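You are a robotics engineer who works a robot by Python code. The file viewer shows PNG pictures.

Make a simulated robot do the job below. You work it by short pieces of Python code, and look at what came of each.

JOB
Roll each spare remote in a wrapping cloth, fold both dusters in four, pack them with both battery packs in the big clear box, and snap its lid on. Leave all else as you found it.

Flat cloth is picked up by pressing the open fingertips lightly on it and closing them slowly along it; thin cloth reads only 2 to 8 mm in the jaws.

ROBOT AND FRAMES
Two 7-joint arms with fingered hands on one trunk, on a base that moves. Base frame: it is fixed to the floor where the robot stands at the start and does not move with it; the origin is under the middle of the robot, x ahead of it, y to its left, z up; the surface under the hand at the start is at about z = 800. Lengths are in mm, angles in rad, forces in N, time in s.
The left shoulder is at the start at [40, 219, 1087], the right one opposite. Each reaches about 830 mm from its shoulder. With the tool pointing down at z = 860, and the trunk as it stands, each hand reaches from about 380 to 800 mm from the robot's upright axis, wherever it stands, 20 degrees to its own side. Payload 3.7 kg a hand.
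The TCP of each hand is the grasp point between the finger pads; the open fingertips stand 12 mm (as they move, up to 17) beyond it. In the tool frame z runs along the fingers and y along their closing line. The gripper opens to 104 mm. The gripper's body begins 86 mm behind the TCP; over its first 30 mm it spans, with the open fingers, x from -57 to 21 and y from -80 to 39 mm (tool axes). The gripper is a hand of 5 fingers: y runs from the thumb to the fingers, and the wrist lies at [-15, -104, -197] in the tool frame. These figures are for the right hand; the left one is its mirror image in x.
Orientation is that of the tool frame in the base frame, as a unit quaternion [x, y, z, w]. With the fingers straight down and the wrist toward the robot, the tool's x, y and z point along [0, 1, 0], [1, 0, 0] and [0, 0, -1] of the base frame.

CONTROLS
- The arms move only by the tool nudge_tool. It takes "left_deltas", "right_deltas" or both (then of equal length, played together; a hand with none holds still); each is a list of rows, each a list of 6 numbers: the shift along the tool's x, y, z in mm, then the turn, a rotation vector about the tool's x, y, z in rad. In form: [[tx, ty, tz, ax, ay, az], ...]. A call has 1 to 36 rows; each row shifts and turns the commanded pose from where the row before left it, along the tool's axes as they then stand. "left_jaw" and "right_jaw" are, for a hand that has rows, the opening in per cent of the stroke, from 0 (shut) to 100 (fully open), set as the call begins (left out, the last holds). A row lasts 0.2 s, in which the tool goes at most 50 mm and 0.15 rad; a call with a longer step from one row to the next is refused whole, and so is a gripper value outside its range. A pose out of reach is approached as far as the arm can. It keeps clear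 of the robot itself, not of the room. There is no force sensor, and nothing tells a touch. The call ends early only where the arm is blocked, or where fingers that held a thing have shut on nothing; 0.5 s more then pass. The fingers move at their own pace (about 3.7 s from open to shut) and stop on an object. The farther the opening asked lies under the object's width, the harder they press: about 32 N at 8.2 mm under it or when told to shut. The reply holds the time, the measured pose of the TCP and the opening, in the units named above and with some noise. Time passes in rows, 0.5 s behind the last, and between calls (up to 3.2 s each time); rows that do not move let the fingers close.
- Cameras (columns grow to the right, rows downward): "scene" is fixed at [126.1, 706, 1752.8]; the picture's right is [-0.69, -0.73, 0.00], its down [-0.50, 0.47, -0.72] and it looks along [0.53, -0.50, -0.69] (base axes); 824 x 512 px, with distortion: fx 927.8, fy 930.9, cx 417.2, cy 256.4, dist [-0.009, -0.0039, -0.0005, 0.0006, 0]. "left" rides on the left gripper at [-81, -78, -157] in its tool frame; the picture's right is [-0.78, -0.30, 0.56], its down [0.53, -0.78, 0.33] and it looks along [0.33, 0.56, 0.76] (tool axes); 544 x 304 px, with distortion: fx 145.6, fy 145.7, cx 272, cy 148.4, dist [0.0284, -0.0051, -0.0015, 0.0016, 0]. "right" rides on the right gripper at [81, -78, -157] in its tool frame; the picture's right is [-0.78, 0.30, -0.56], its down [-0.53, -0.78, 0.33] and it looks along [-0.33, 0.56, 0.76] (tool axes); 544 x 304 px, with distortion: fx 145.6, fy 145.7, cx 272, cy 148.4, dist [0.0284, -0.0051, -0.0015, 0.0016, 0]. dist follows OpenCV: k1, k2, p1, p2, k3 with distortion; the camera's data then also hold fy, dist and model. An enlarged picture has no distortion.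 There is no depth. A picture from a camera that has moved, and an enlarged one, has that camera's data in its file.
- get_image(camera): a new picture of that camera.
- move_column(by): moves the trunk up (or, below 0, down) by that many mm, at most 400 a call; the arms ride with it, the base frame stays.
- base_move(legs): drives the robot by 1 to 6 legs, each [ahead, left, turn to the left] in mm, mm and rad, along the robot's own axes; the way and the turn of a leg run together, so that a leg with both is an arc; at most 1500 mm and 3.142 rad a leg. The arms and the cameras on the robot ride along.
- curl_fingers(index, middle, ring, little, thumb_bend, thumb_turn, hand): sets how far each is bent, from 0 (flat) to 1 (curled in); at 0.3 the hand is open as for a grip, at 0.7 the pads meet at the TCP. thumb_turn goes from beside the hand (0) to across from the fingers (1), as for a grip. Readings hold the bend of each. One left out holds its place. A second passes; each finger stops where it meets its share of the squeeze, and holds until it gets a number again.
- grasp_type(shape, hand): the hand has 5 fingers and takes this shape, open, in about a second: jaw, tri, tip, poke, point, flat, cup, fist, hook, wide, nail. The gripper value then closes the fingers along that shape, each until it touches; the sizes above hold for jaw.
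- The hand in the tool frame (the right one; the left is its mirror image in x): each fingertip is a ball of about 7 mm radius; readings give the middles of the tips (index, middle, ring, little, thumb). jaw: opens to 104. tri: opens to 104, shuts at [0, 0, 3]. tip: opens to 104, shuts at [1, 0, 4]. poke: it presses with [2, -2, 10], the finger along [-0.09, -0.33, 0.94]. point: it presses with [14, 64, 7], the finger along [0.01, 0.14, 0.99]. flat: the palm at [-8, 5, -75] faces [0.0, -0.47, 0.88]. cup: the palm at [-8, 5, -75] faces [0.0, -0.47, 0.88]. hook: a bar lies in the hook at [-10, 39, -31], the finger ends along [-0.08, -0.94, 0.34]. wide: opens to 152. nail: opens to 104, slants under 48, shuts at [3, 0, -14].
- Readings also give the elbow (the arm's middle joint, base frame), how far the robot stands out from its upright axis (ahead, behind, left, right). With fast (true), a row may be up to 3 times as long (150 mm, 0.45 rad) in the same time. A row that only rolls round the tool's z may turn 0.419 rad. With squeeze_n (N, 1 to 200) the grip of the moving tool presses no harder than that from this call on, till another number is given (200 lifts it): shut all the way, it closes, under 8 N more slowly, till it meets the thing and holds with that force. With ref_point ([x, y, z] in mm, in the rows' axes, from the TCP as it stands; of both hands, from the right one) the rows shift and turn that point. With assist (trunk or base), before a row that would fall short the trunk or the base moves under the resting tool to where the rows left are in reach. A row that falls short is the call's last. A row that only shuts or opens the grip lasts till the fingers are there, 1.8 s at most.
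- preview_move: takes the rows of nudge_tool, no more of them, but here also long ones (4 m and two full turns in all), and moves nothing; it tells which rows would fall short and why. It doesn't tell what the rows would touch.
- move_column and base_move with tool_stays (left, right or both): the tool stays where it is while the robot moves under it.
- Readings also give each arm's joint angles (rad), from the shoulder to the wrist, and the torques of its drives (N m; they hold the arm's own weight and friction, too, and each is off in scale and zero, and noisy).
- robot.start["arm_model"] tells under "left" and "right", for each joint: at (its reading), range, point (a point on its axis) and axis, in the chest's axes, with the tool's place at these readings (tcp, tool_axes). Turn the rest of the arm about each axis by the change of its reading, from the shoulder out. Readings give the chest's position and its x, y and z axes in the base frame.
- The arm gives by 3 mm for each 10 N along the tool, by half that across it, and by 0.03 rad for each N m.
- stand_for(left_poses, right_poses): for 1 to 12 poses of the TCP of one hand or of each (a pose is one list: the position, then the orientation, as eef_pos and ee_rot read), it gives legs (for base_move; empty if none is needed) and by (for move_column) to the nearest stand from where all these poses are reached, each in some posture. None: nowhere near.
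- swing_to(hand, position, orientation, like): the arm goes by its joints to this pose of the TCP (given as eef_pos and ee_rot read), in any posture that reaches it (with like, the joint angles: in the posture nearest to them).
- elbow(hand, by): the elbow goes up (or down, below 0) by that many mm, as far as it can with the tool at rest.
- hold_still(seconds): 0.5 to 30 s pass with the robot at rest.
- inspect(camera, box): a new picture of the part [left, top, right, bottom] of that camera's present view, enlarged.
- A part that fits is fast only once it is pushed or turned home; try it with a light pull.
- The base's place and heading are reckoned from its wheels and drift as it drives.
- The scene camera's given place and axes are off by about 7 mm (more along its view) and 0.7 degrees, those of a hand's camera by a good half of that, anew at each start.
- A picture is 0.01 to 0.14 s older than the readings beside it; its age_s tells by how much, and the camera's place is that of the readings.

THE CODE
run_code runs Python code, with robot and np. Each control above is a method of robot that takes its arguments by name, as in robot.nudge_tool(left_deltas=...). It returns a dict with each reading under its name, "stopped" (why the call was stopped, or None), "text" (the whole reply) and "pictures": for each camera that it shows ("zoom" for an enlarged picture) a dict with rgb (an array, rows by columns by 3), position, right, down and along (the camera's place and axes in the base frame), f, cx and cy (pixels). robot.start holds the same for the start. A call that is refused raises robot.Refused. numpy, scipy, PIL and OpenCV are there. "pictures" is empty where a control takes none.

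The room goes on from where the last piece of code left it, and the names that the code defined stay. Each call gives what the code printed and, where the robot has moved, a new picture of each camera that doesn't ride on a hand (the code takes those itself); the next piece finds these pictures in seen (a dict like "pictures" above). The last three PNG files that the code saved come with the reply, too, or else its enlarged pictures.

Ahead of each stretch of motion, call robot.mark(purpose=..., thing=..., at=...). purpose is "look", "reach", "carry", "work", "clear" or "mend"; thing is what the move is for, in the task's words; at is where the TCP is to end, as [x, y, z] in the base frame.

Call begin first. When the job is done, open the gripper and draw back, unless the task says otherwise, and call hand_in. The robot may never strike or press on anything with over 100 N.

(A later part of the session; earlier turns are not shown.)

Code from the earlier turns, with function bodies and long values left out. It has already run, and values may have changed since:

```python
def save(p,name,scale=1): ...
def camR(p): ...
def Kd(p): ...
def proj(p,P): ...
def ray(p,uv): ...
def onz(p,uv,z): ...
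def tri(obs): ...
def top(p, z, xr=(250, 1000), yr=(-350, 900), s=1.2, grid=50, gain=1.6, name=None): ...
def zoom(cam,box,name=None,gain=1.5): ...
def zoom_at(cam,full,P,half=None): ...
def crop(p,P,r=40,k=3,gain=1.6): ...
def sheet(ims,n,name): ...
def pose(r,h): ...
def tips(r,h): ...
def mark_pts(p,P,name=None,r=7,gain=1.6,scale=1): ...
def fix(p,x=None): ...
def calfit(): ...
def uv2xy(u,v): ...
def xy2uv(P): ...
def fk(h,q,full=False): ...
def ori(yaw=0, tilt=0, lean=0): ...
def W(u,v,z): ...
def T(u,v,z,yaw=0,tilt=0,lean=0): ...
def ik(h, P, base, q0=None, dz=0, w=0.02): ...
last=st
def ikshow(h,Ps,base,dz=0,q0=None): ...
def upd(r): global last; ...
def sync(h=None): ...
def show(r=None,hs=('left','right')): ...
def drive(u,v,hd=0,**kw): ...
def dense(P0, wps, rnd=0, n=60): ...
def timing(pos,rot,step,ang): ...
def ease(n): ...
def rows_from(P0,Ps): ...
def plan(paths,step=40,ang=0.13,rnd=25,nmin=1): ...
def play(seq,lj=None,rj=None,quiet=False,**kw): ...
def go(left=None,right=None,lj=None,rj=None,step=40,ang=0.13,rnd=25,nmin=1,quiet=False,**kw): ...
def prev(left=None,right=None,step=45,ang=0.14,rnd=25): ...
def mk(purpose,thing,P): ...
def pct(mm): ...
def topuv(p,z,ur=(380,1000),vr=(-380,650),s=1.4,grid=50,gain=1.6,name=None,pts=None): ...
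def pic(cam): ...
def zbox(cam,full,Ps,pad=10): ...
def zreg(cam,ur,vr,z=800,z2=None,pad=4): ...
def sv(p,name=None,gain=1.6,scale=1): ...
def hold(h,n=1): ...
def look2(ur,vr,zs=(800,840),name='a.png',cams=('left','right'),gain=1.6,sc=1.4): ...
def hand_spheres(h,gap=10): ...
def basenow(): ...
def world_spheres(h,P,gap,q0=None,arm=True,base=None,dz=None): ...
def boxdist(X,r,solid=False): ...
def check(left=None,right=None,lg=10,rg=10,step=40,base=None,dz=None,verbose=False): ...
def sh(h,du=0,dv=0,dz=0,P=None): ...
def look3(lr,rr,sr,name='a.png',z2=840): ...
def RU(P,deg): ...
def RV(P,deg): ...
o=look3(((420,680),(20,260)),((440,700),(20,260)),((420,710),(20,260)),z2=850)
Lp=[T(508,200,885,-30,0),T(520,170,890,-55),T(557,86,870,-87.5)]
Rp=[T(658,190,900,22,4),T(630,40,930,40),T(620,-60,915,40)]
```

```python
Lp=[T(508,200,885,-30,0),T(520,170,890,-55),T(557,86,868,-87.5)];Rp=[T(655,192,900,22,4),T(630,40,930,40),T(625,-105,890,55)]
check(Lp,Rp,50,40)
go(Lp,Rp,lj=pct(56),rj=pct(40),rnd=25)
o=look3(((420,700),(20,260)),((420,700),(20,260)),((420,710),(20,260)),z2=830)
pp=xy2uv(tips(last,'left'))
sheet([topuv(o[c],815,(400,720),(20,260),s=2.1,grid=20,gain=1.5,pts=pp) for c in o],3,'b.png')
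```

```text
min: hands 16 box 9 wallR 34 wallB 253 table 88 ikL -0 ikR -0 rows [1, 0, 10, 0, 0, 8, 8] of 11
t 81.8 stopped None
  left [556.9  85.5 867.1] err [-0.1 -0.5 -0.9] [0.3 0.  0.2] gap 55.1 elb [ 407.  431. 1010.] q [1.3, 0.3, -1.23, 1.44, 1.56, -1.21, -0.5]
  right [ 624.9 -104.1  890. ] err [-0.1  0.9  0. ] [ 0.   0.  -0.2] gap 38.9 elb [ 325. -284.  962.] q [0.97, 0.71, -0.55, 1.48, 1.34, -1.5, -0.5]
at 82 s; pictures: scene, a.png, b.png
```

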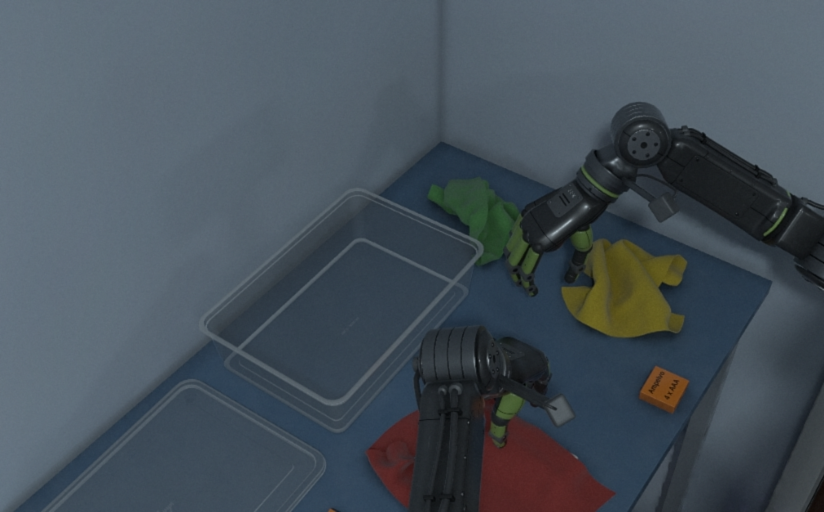

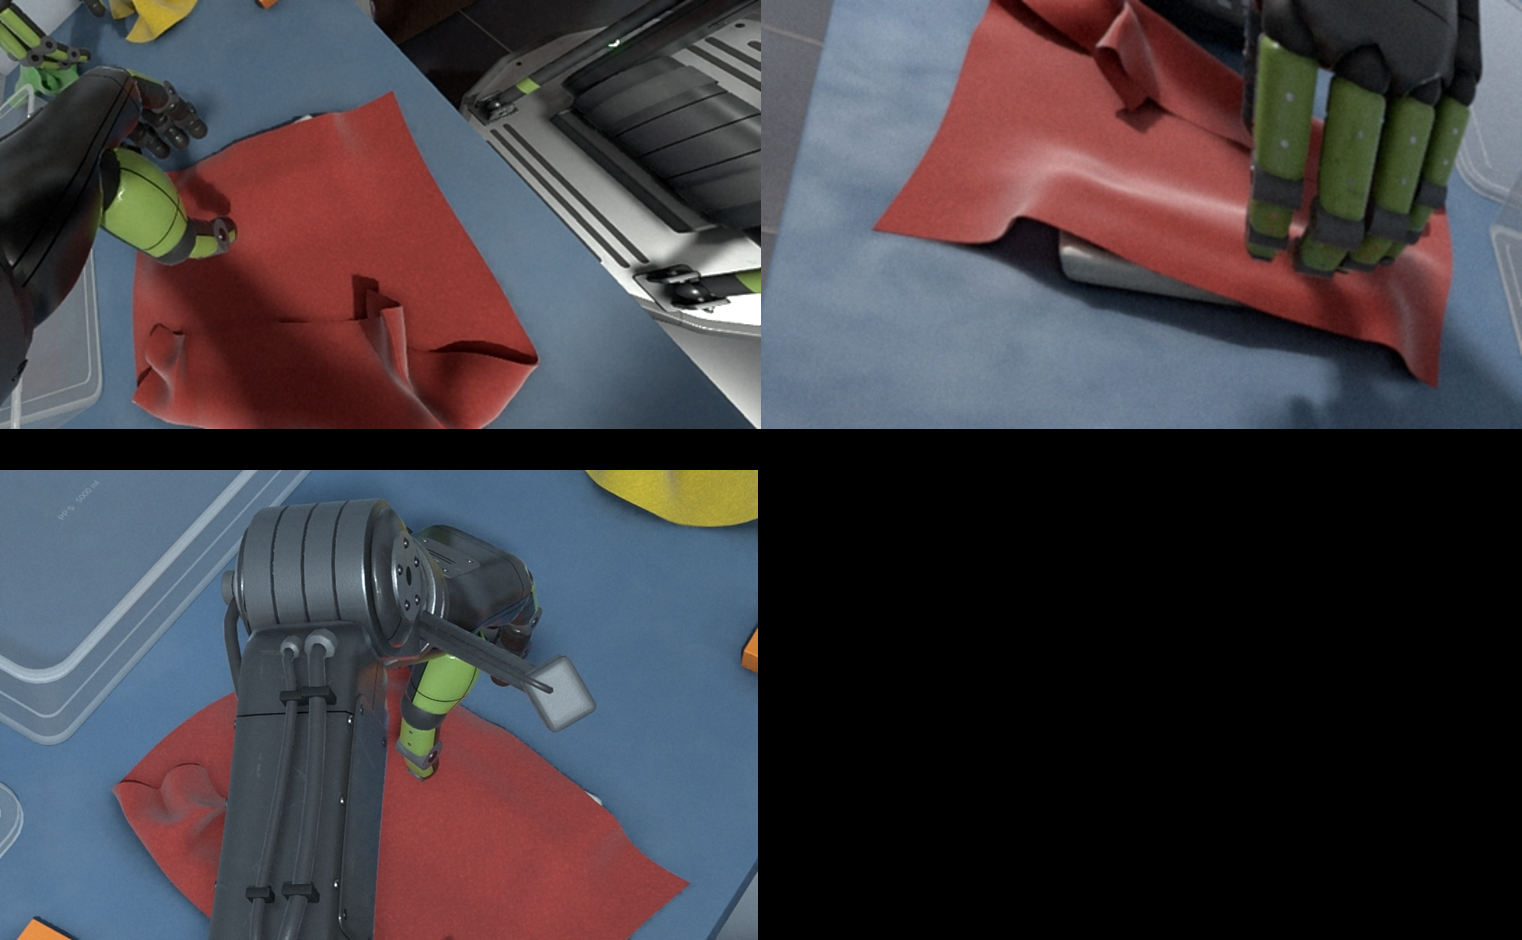

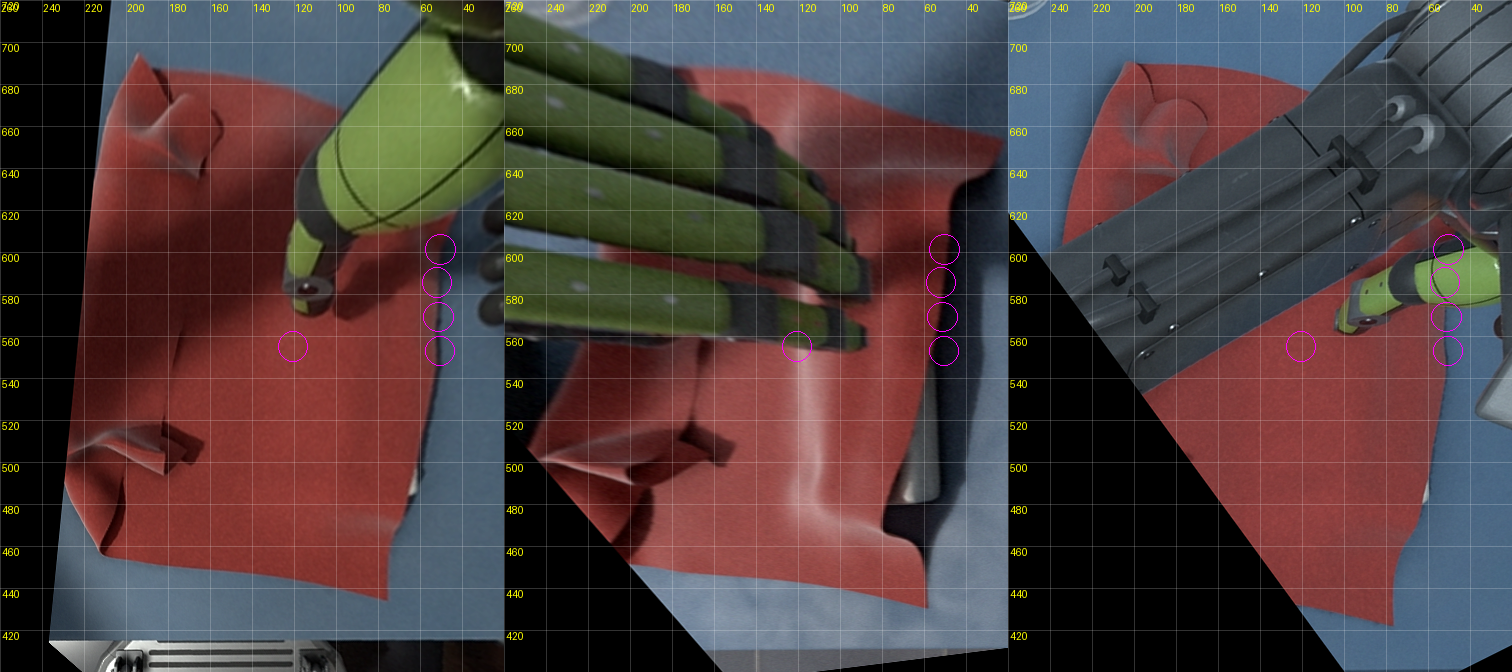

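```python
go(left=[T(556,88,840,-87.5),T(556,88,817.5,-87.5)],step=16,rnd=8)
r=play({'left':[sh('left',dv=-2),sh('left',dv=-4),sh('left',dv=-4)]},lj=0,squeeze_n=16)
print(last['left_fingertips'])
o=look3(((460,660),(20,160)),((440,680),(20,160)),((420,710),(20,260)),z2=830)
```

```text
t 83.2 stopped None
  left [556.3  87.3 816.3] err [ 0.3 -0.7 -1.2] [0.3 0.  0.3] gap 55.1 elb [398. 433. 984.] q [1.21, 0.31, -1.25, 1.42, 1.51, -1.15, -0.55]
t 84.3 stopped None
  left [555.8  83.3 817. ] err [-0.2 -0.7 -0.5] [0.3 0.  0.3] gap 33.7 elb [399. 428. 984.] q [1.21, 0.3, -1.25, 1.42, 1.51, -1.15, -0.55]
[[-6.4, 22.3, 4.0], [10.7, 23.8, 4.2], [27.5, 21.6, 1.6], [43.0, 19.8, -13.6], [-0.1, -29.5, 3.6]]
at 86 s; pictures: scene, a.png
```

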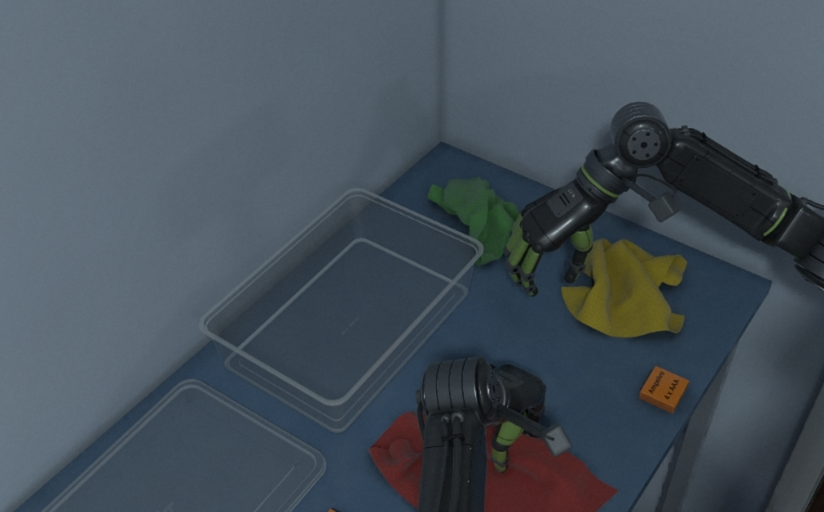

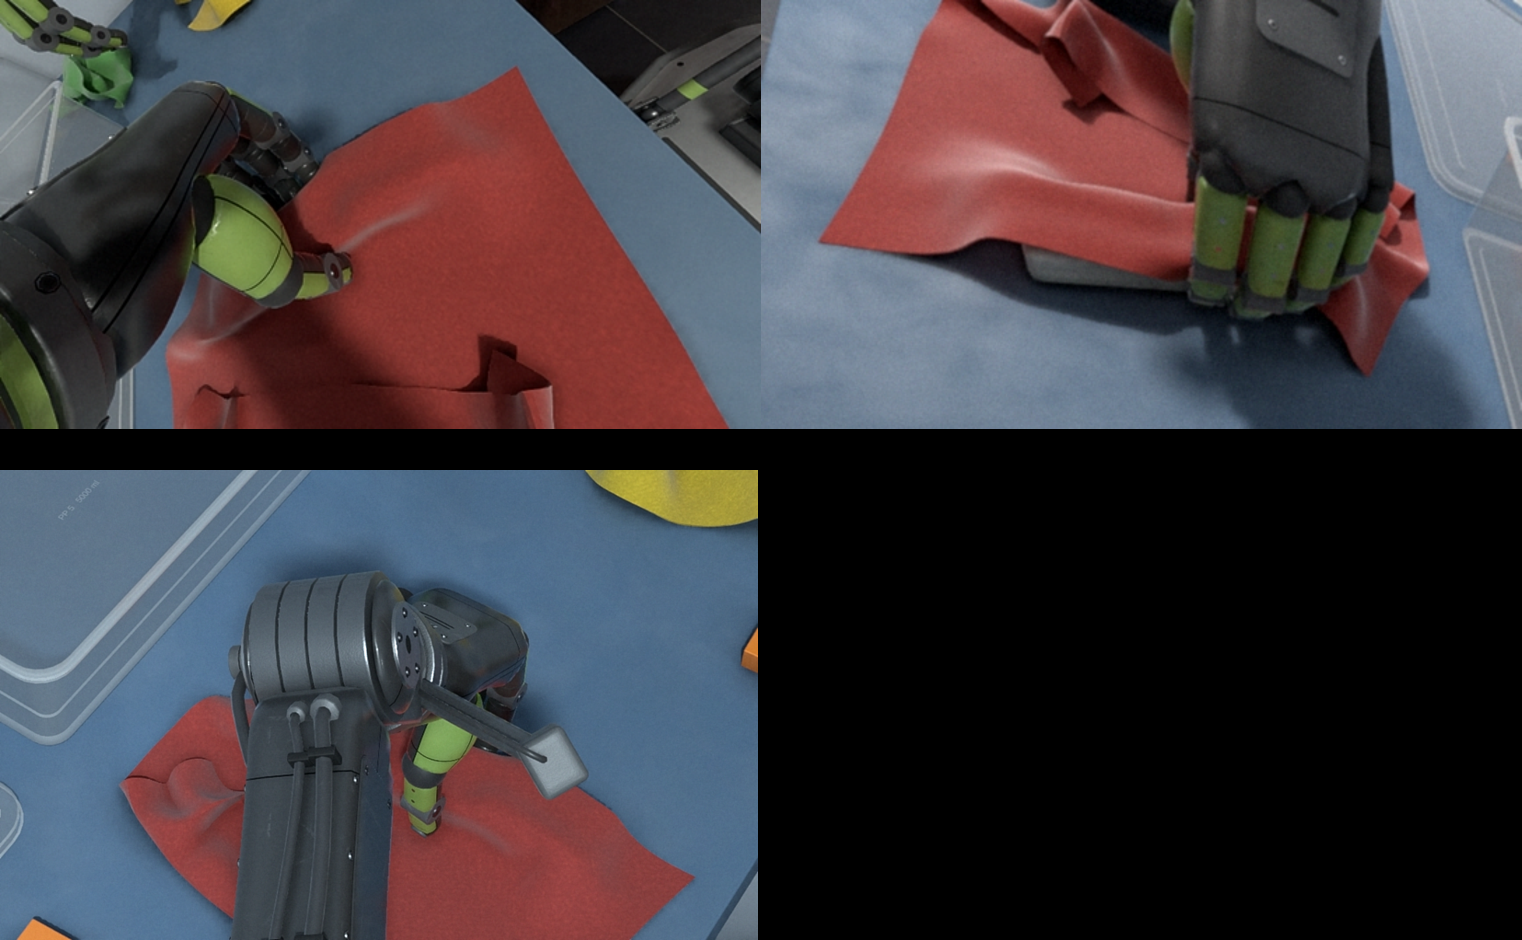

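```python
mk('work','white remote in the red cloth: wind the tail under it',T(565,175,822))
Lp=[T(557,75,860,-87.5,-8),T(560,40,930,-87.5,-20),T(562,10,1005,-87.5,-22)]
check(Lp,None,40,40); prev(Lp)
```

```text
min: hands 45 box 48 wallR 32 wallB 278 table 65 ikL -0 ikR -0 rows [5, 0, 0, 0, 0, 3, 0] of 7
7 rows: every row is in reach
left fingertips at the last pose, as now bent (base frame): [[548.0, 90.0, 994.0], [564.0, 98.0, 994.0], [581.0, 102.0, 999.0], [596.0, 101.0, 1011.0], [542.0, 139.0, 1015.0]]
at 86 s; pictures: scene
```

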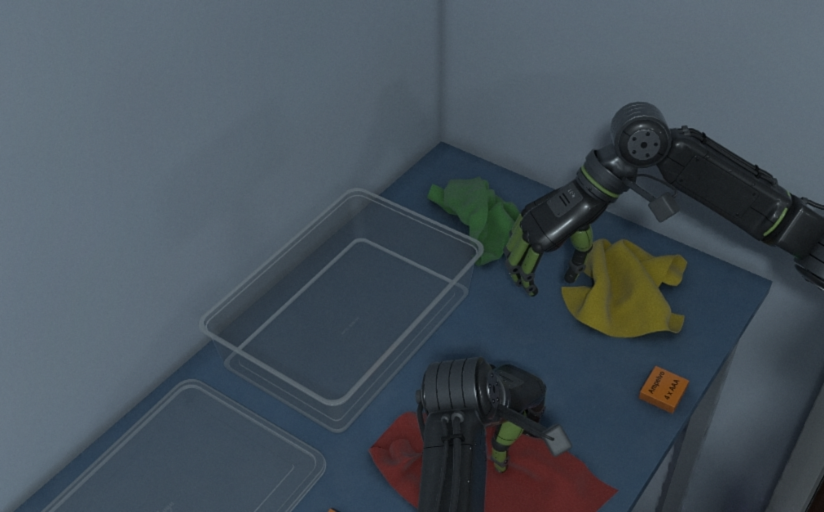

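```python
go(Lp,step=30,rnd=25)
print(last['left_fingertips'])
fl=pic('left');fr=pic('right')
zl=zbox('left',fl,[W(u,v,z) for u in (440,680) for v in (-20,120) for z in (800,1010)])
zr=zbox('right',fr,[W(u,v,z) for u in (440,680) for v in (-10,120) for z in (800,1010)])
zs_=zreg('scene',(420,700),(-30,150),800,1020)
sheet([sv(zl,scale=1.4),sv(zr,scale=1.4),sv(zs_,scale=.92)],2,'a.png')
```

```text
t 88.0 stopped None
  left [ 561.1    8.2 1004.2] err [-0.9 -1.8 -0.8] [ 0.4 -0.1  0.2] gap 21.8 elb [ 405.  265. 1163.] q [1.81, -0.22, -1.44, 0.77, 1.81, -1.56, -0.5]
[[-5.9, 17.1, 4.6], [12.2, 13.4, 5.3], [28.2, 11.2, 0.9], [41.9, 6.6, -13.2], [-2.0, -36.2, 2.9]]
at 90 s; pictures: scene, a.png
```

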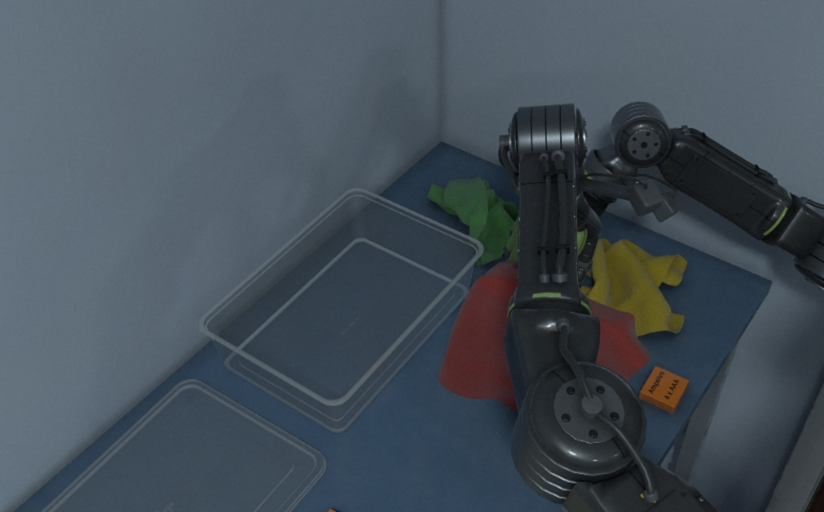

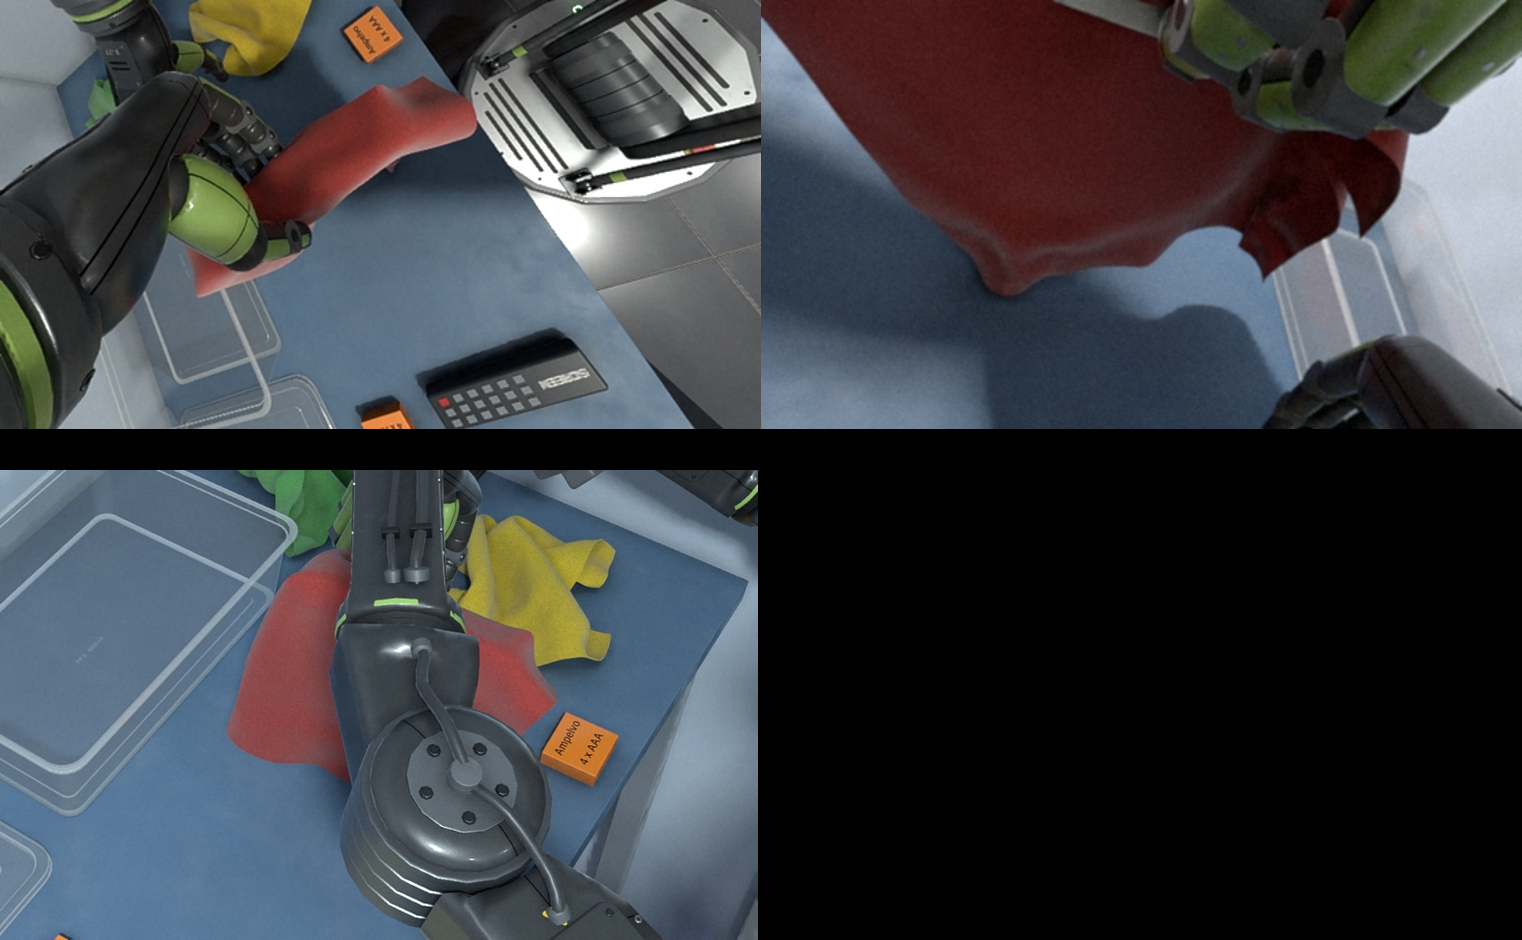

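```python
zr2=zbox('right',fr,[W(u,v,z) for u in (440,690) for v in (0,90) for z in (800,880)])
zl2=zbox('left',fl,[W(u,v,z) for u in (480,640) for v in (-20,60) for z in (900,1010)])
sheet([sv(fr,scale=1.4),sv(zr2,scale=1.4,gain=2.2),sv(fl,scale=1.4),sv(zl2,scale=1.4)],2,'a.png')
print(xy2uv(onz(zr,[(1005-761)/1.4,294/1.4],802)))
```

```text
[[522.2474108   36.74631219 802.        ]]
at 90 s; pictures: a.png
```

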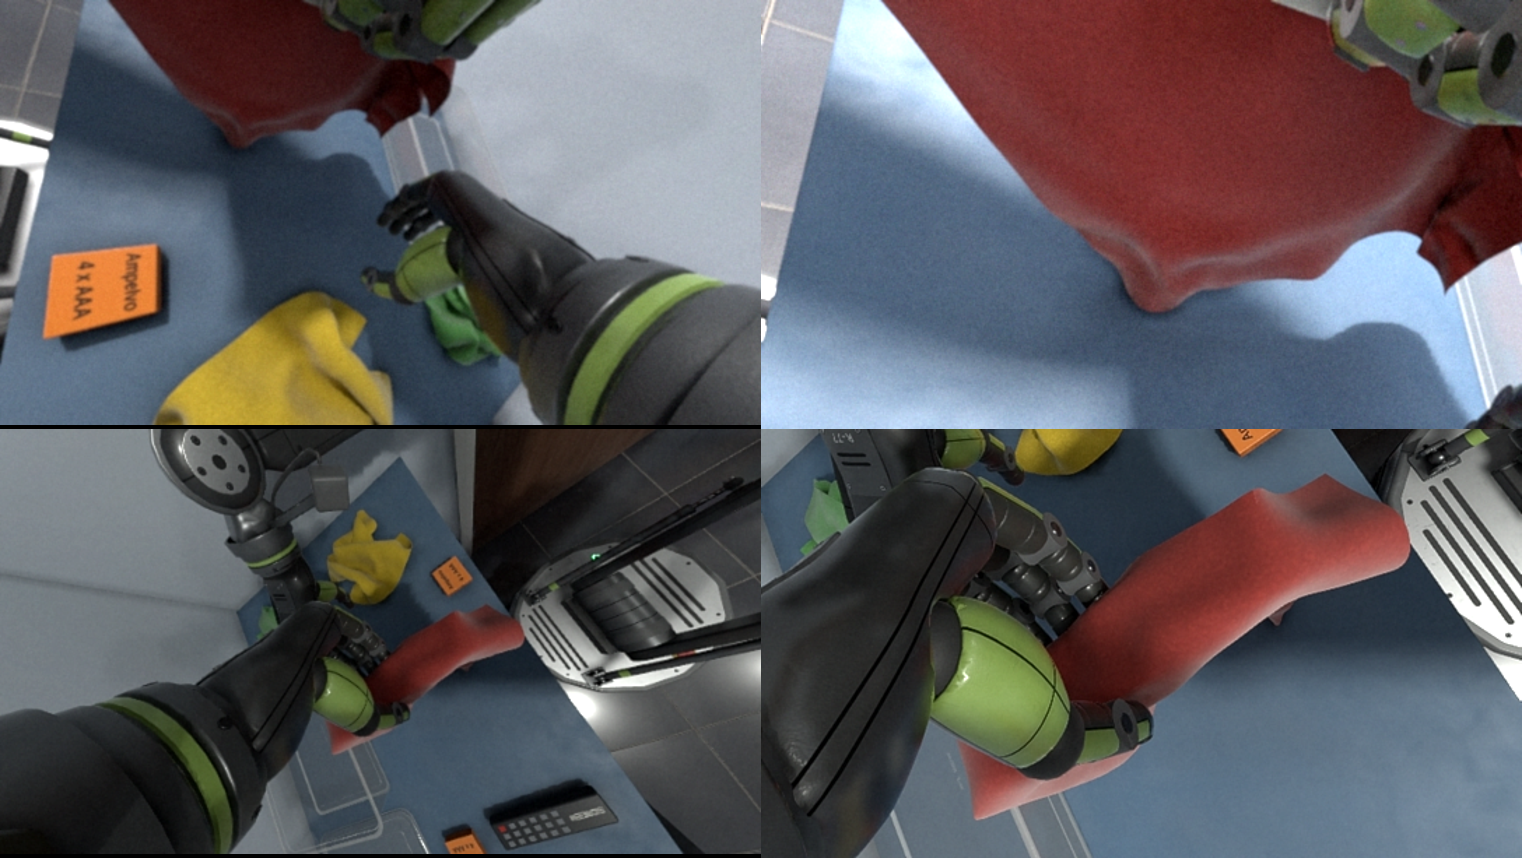

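```python
Lp=[T(562,-8,1020,-95,-14),T(563,5,990,-98,-12),T(565,165,845,-99.8,-2),T(565,172,820.5,-99.8,0)]
check(Lp,None,40,40)
go(Lp,step=28,rnd=14)
print(last['left_fingertips'])
o=look3(((420,700),(0,240)),((420,700),(0,240)),((420,710),(-10,240)),z2=830)
pp=xy2uv(tips(last,'left'))
sheet([topuv(o[c],805,(400,720),(-10,240),s=2.0,grid=20,gain=1.5,pts=pp) for c in o],3,'b.png')
```

```text
min: hands 43 box 48 wallR 31 wallB 278 table 48 ikL -0 ikR -0 rows [1, 0, 0, 0, 9, 2, 0] of 10
t 93.5 stopped None
  left [564.7 171.7 820.6] err [-0.3 -0.3  0.1] [ 0.7  0.1 -0. ] gap 21.8 elb [ 392.  482. 1022.] q [1.33, 0.48, -1.4, 1.38, 1.86, -1.18, -0.96]
[[-7.3, 17.6, 5.2], [12.2, 13.4, 5.3], [28.2, 11.2, 0.9], [41.9, 6.6, -13.2], [-2.0, -36.2, 2.9]]
at 94 s; pictures: scene, a.png, b.png
```

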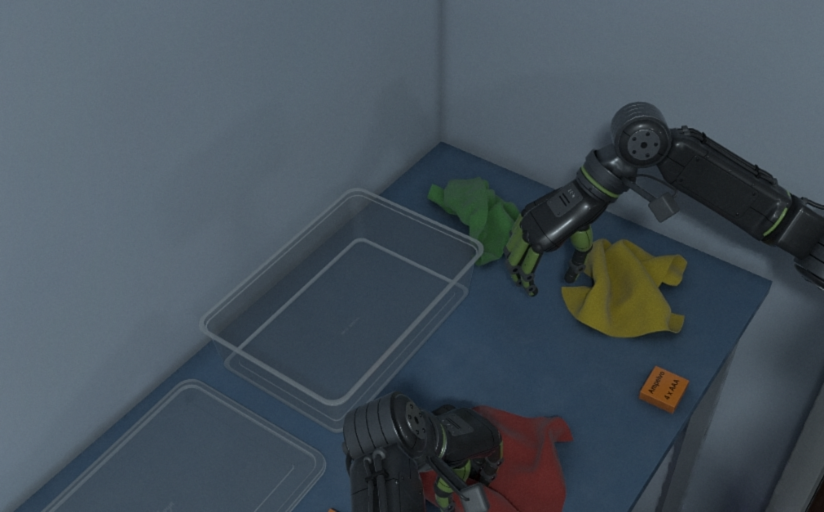

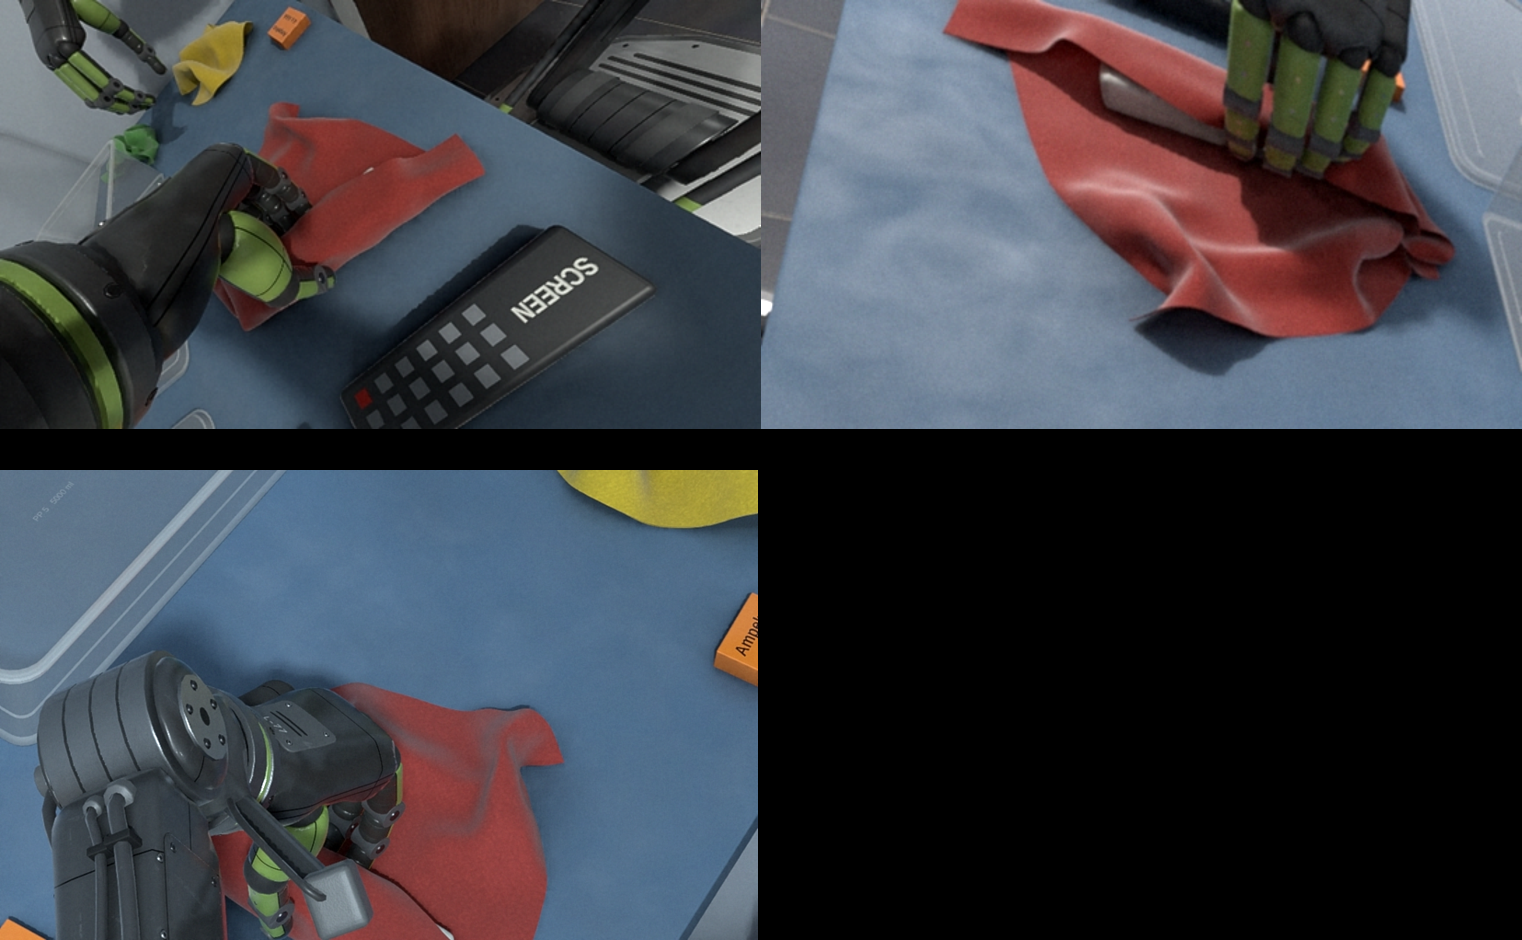

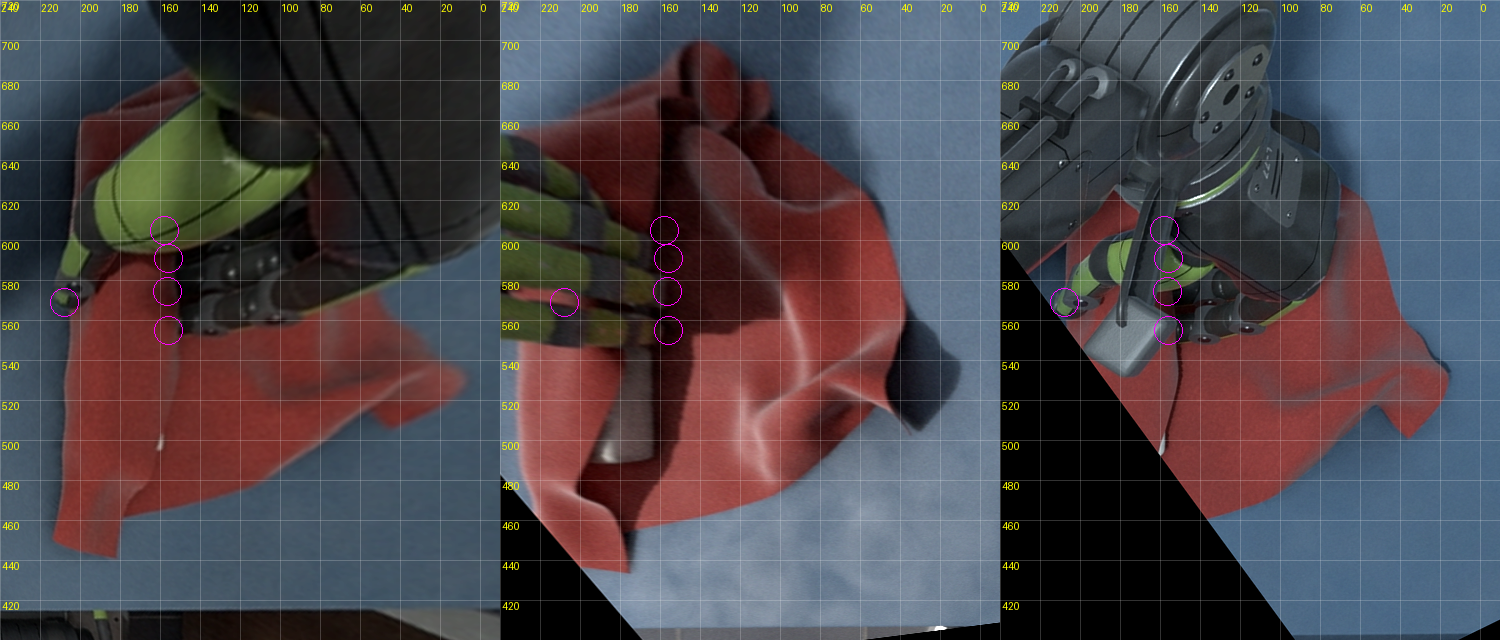

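```python
a=zreg('right',(600,710),(40,180),800,830);b=zreg('scene',(590,720),(40,220),800,830);c=zreg('right',(480,640),(10,130),800,830);d=zreg('left',(620,720),(80,220),800,830)
sheet([sv(a,scale=1.4,gain=2),sv(b,scale=.92),sv(c,scale=1.4,gain=1.8),sv(d,scale=1.4,gain=2)],2,'a.png')
```

```text
at 94 s; pictures: a.png
```

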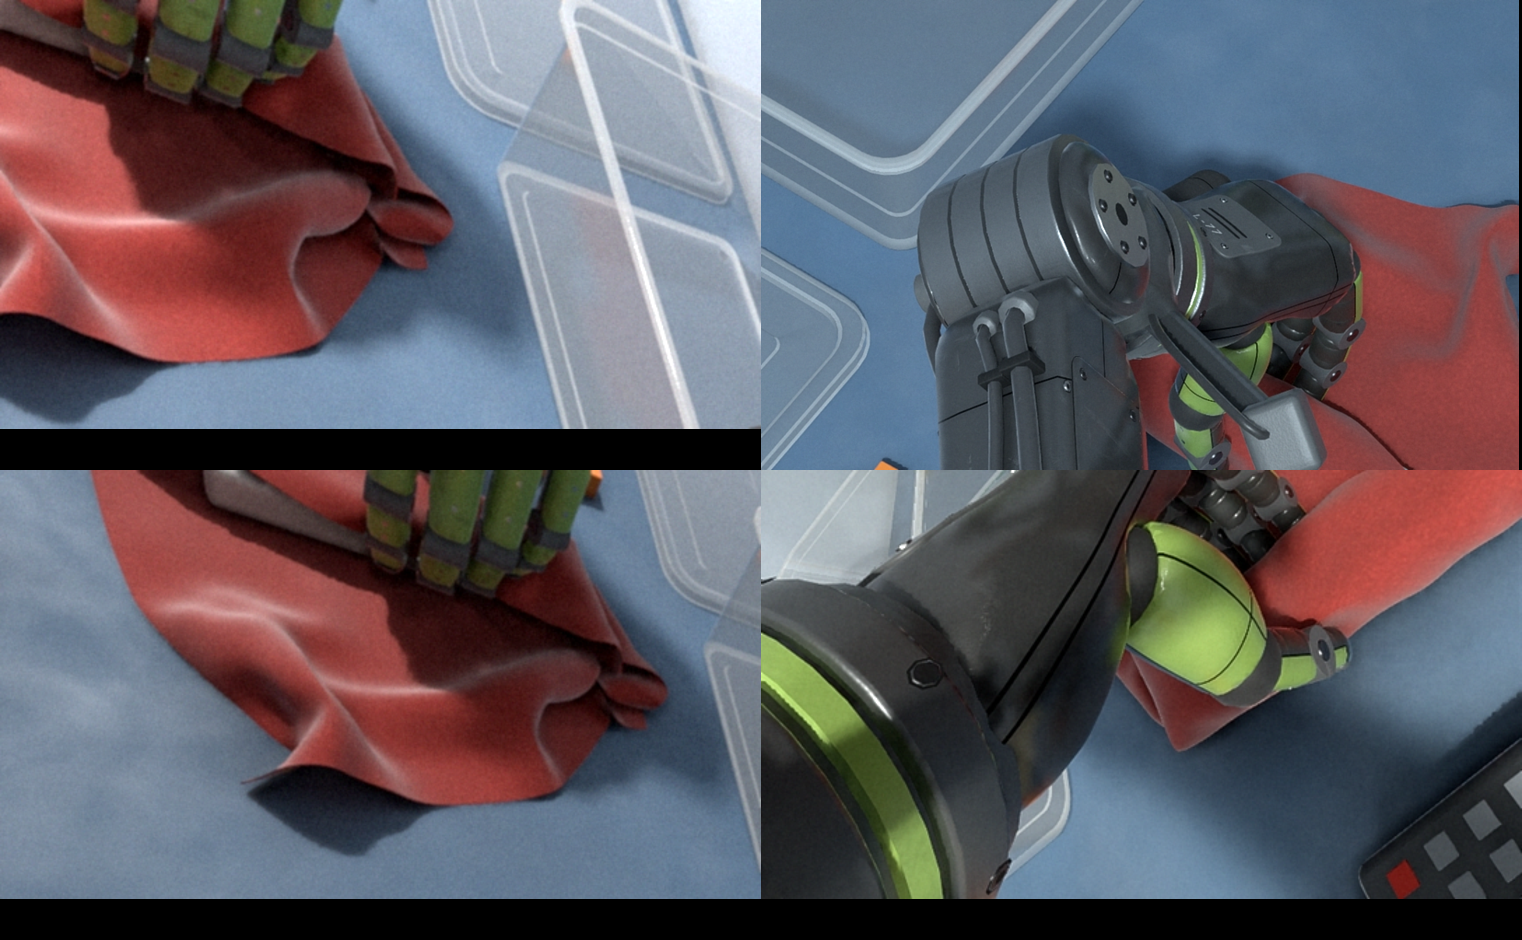

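```python
mk('clear','white remote in the red cloth',T(565,181,870))
r=play({'left':[sh('left',du=-0.5,dv=3),sh('left',du=-1,dv=6),sh('left',du=-1.5,dv=9),sh('left',du=-1.5,dv=10),sh('left',du=-1.5,dv=10)]},lj=pct(56),quiet=True)
print(last['left_fingertips'])
mk('reach','tail of the red wrapping cloth',T(520,65,813))
Lp=[T(563,182,872,-99),T(515,72,875,-85)];Rp=[T(630,-20,890,80),T(625,60,872,100)]
check(Lp,Rp,46,46)
go(Lp,Rp,lj=pct(46),rj=pct(46),rnd=20)
o=look3(((420,700),(0,240)),((420,700),(0,240)),((420,710),(-10,240)),z2=830)
pp=np.vstack([xy2uv(tips(last,h)) for h in ('left','right')])
sheet([topuv(o[c],805,(400,720),(-10,240),s=2.0,grid=20,gain=1.5,pts=pp) for c in o],3,'b.png')
```

```text
[[-5.7, 35.2, 4.6], [11.6, 34.4, 3.8], [28.1, 35.6, -0.3], [41.9, 37.9, -12.6], [0.4, -36.0, 3.1]]
min: hands 27 box 44 wallR 39 wallB 266 table 60 ikL -0 ikR -0 rows [6, 2, 0, 7, 0, 5, 5] of 8
t 98.2 stopped None
  left [514.4  72.3 874.1] err [-0.6  0.3 -0.9] [0.3 0.2 0.4] gap 46.2 elb [ 410.  449. 1056.] q [1.46, 0.37, -1.47, 1.64, 1.63, -1.02, -0.27]
  right [624.   60.8 871.6] err [-1.   0.8 -0.4] [-0.   0.2 -0.1] gap 44.8 elb [ 401. -157.  981.] q [1.17, 0.27, -0.74, 1.06, 1.46, -1.68, -1.11]
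at 98 s; pictures: scene, a.png, b.png
```

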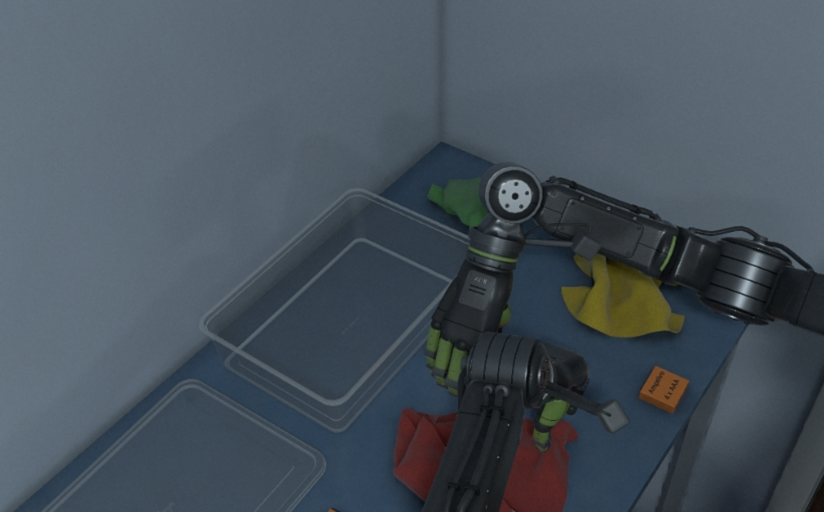

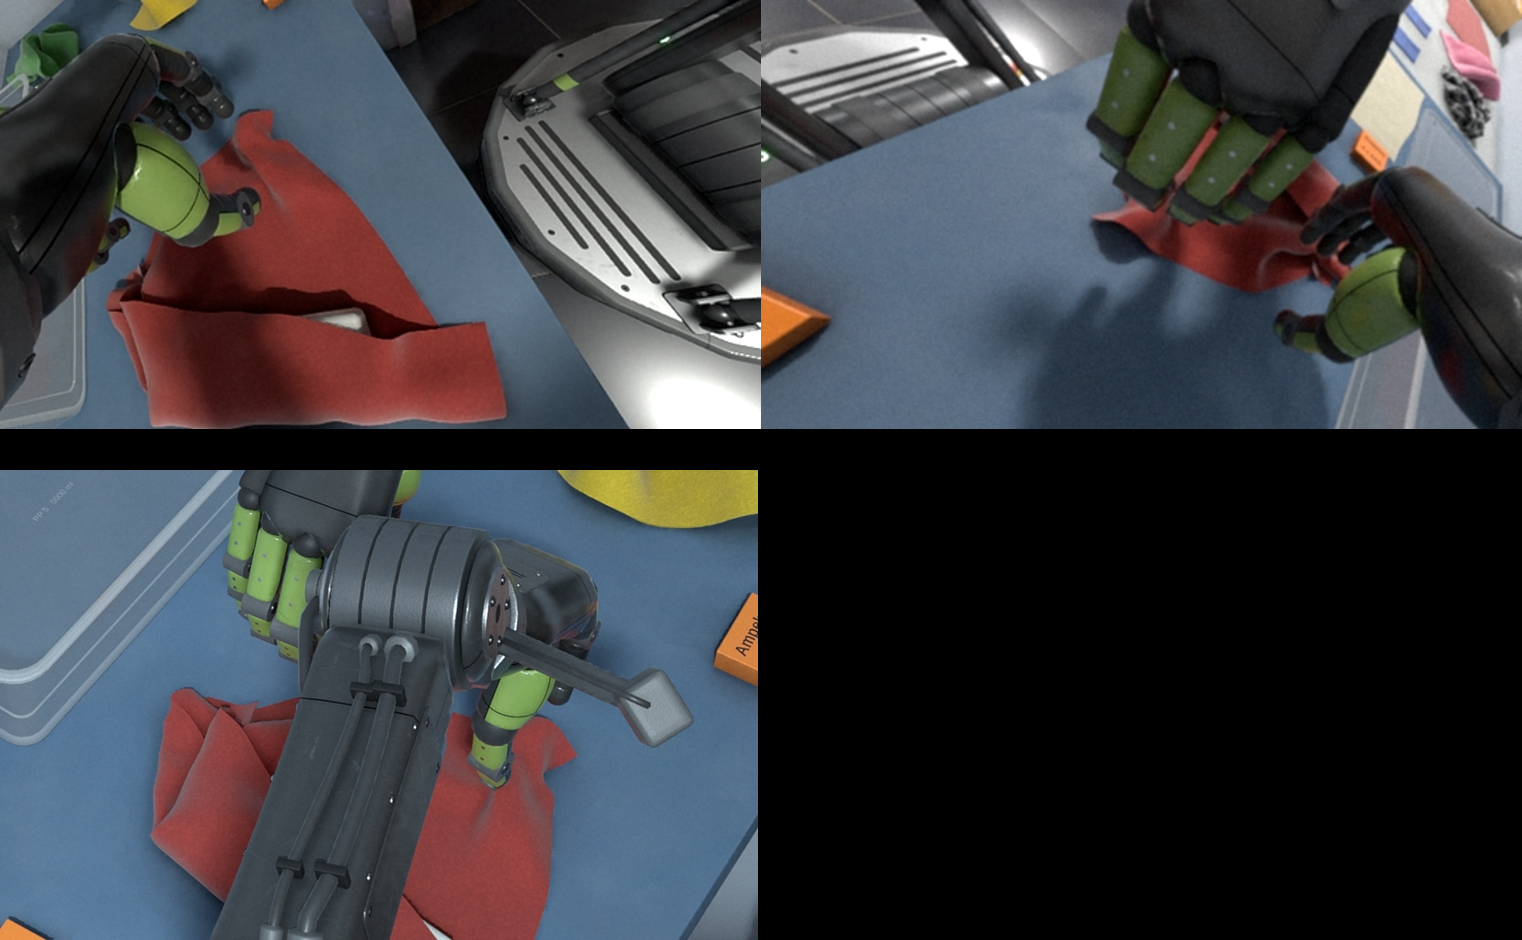

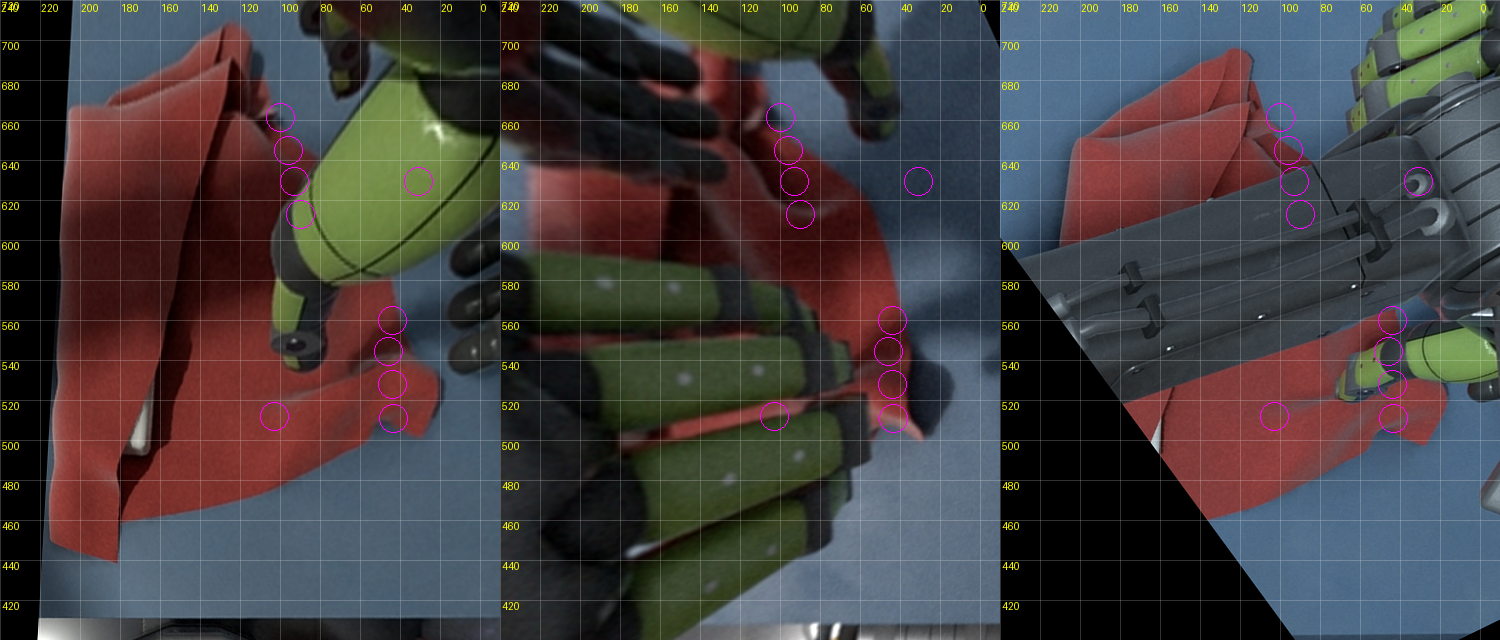

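```python
Lp=[T(521,38,850,-85),T(521,37,822,-85)];Rp=[T(622,78,850,100),T(621,78,820,100)]
check(Lp+[T(521,37,813,-85)],Rp+[T(621,78,811,100)],30,30)
```

```text
min: hands 26 box 49 wallR 168 wallB 269 table 38 ikL -0 ikR -0 rows [1, 1, 0, 0, 1, 0, 0] of 2
at 98 s; pictures: none, as the robot has not moved
```

```python
go(Lp,Rp,lj=pct(30),rj=pct(32),step=16,rnd=10,quiet=True)
go([T(521,37,812.8,-85)],[T(621,78,810.5,100)],step=7)
o=look3(((480,570),(0,100)),((570,670),(30,130)),((480,700),(0,200)),z2=830)
```

```text
t 100.5 stopped None
  left [520.8  37.4 813. ] err [-0.2  0.4  0.2] [ 0.4  0.2 -0.1] gap 28.9 elb [ 414.  414. 1027.] q [1.37, 0.25, -1.55, 1.51, 1.54, -0.91, -0.29]
  right [619.9  78.7 812.4] err [-1.1  0.7  1.9] [-0.2  0.1 -0.1] gap 32.9 elb [ 392. -146.  954.] q [1.08, 0.24, -0.77, 1.04, 1.41, -1.58, -1.17]
at 101 s; pictures: scene, a.png
```

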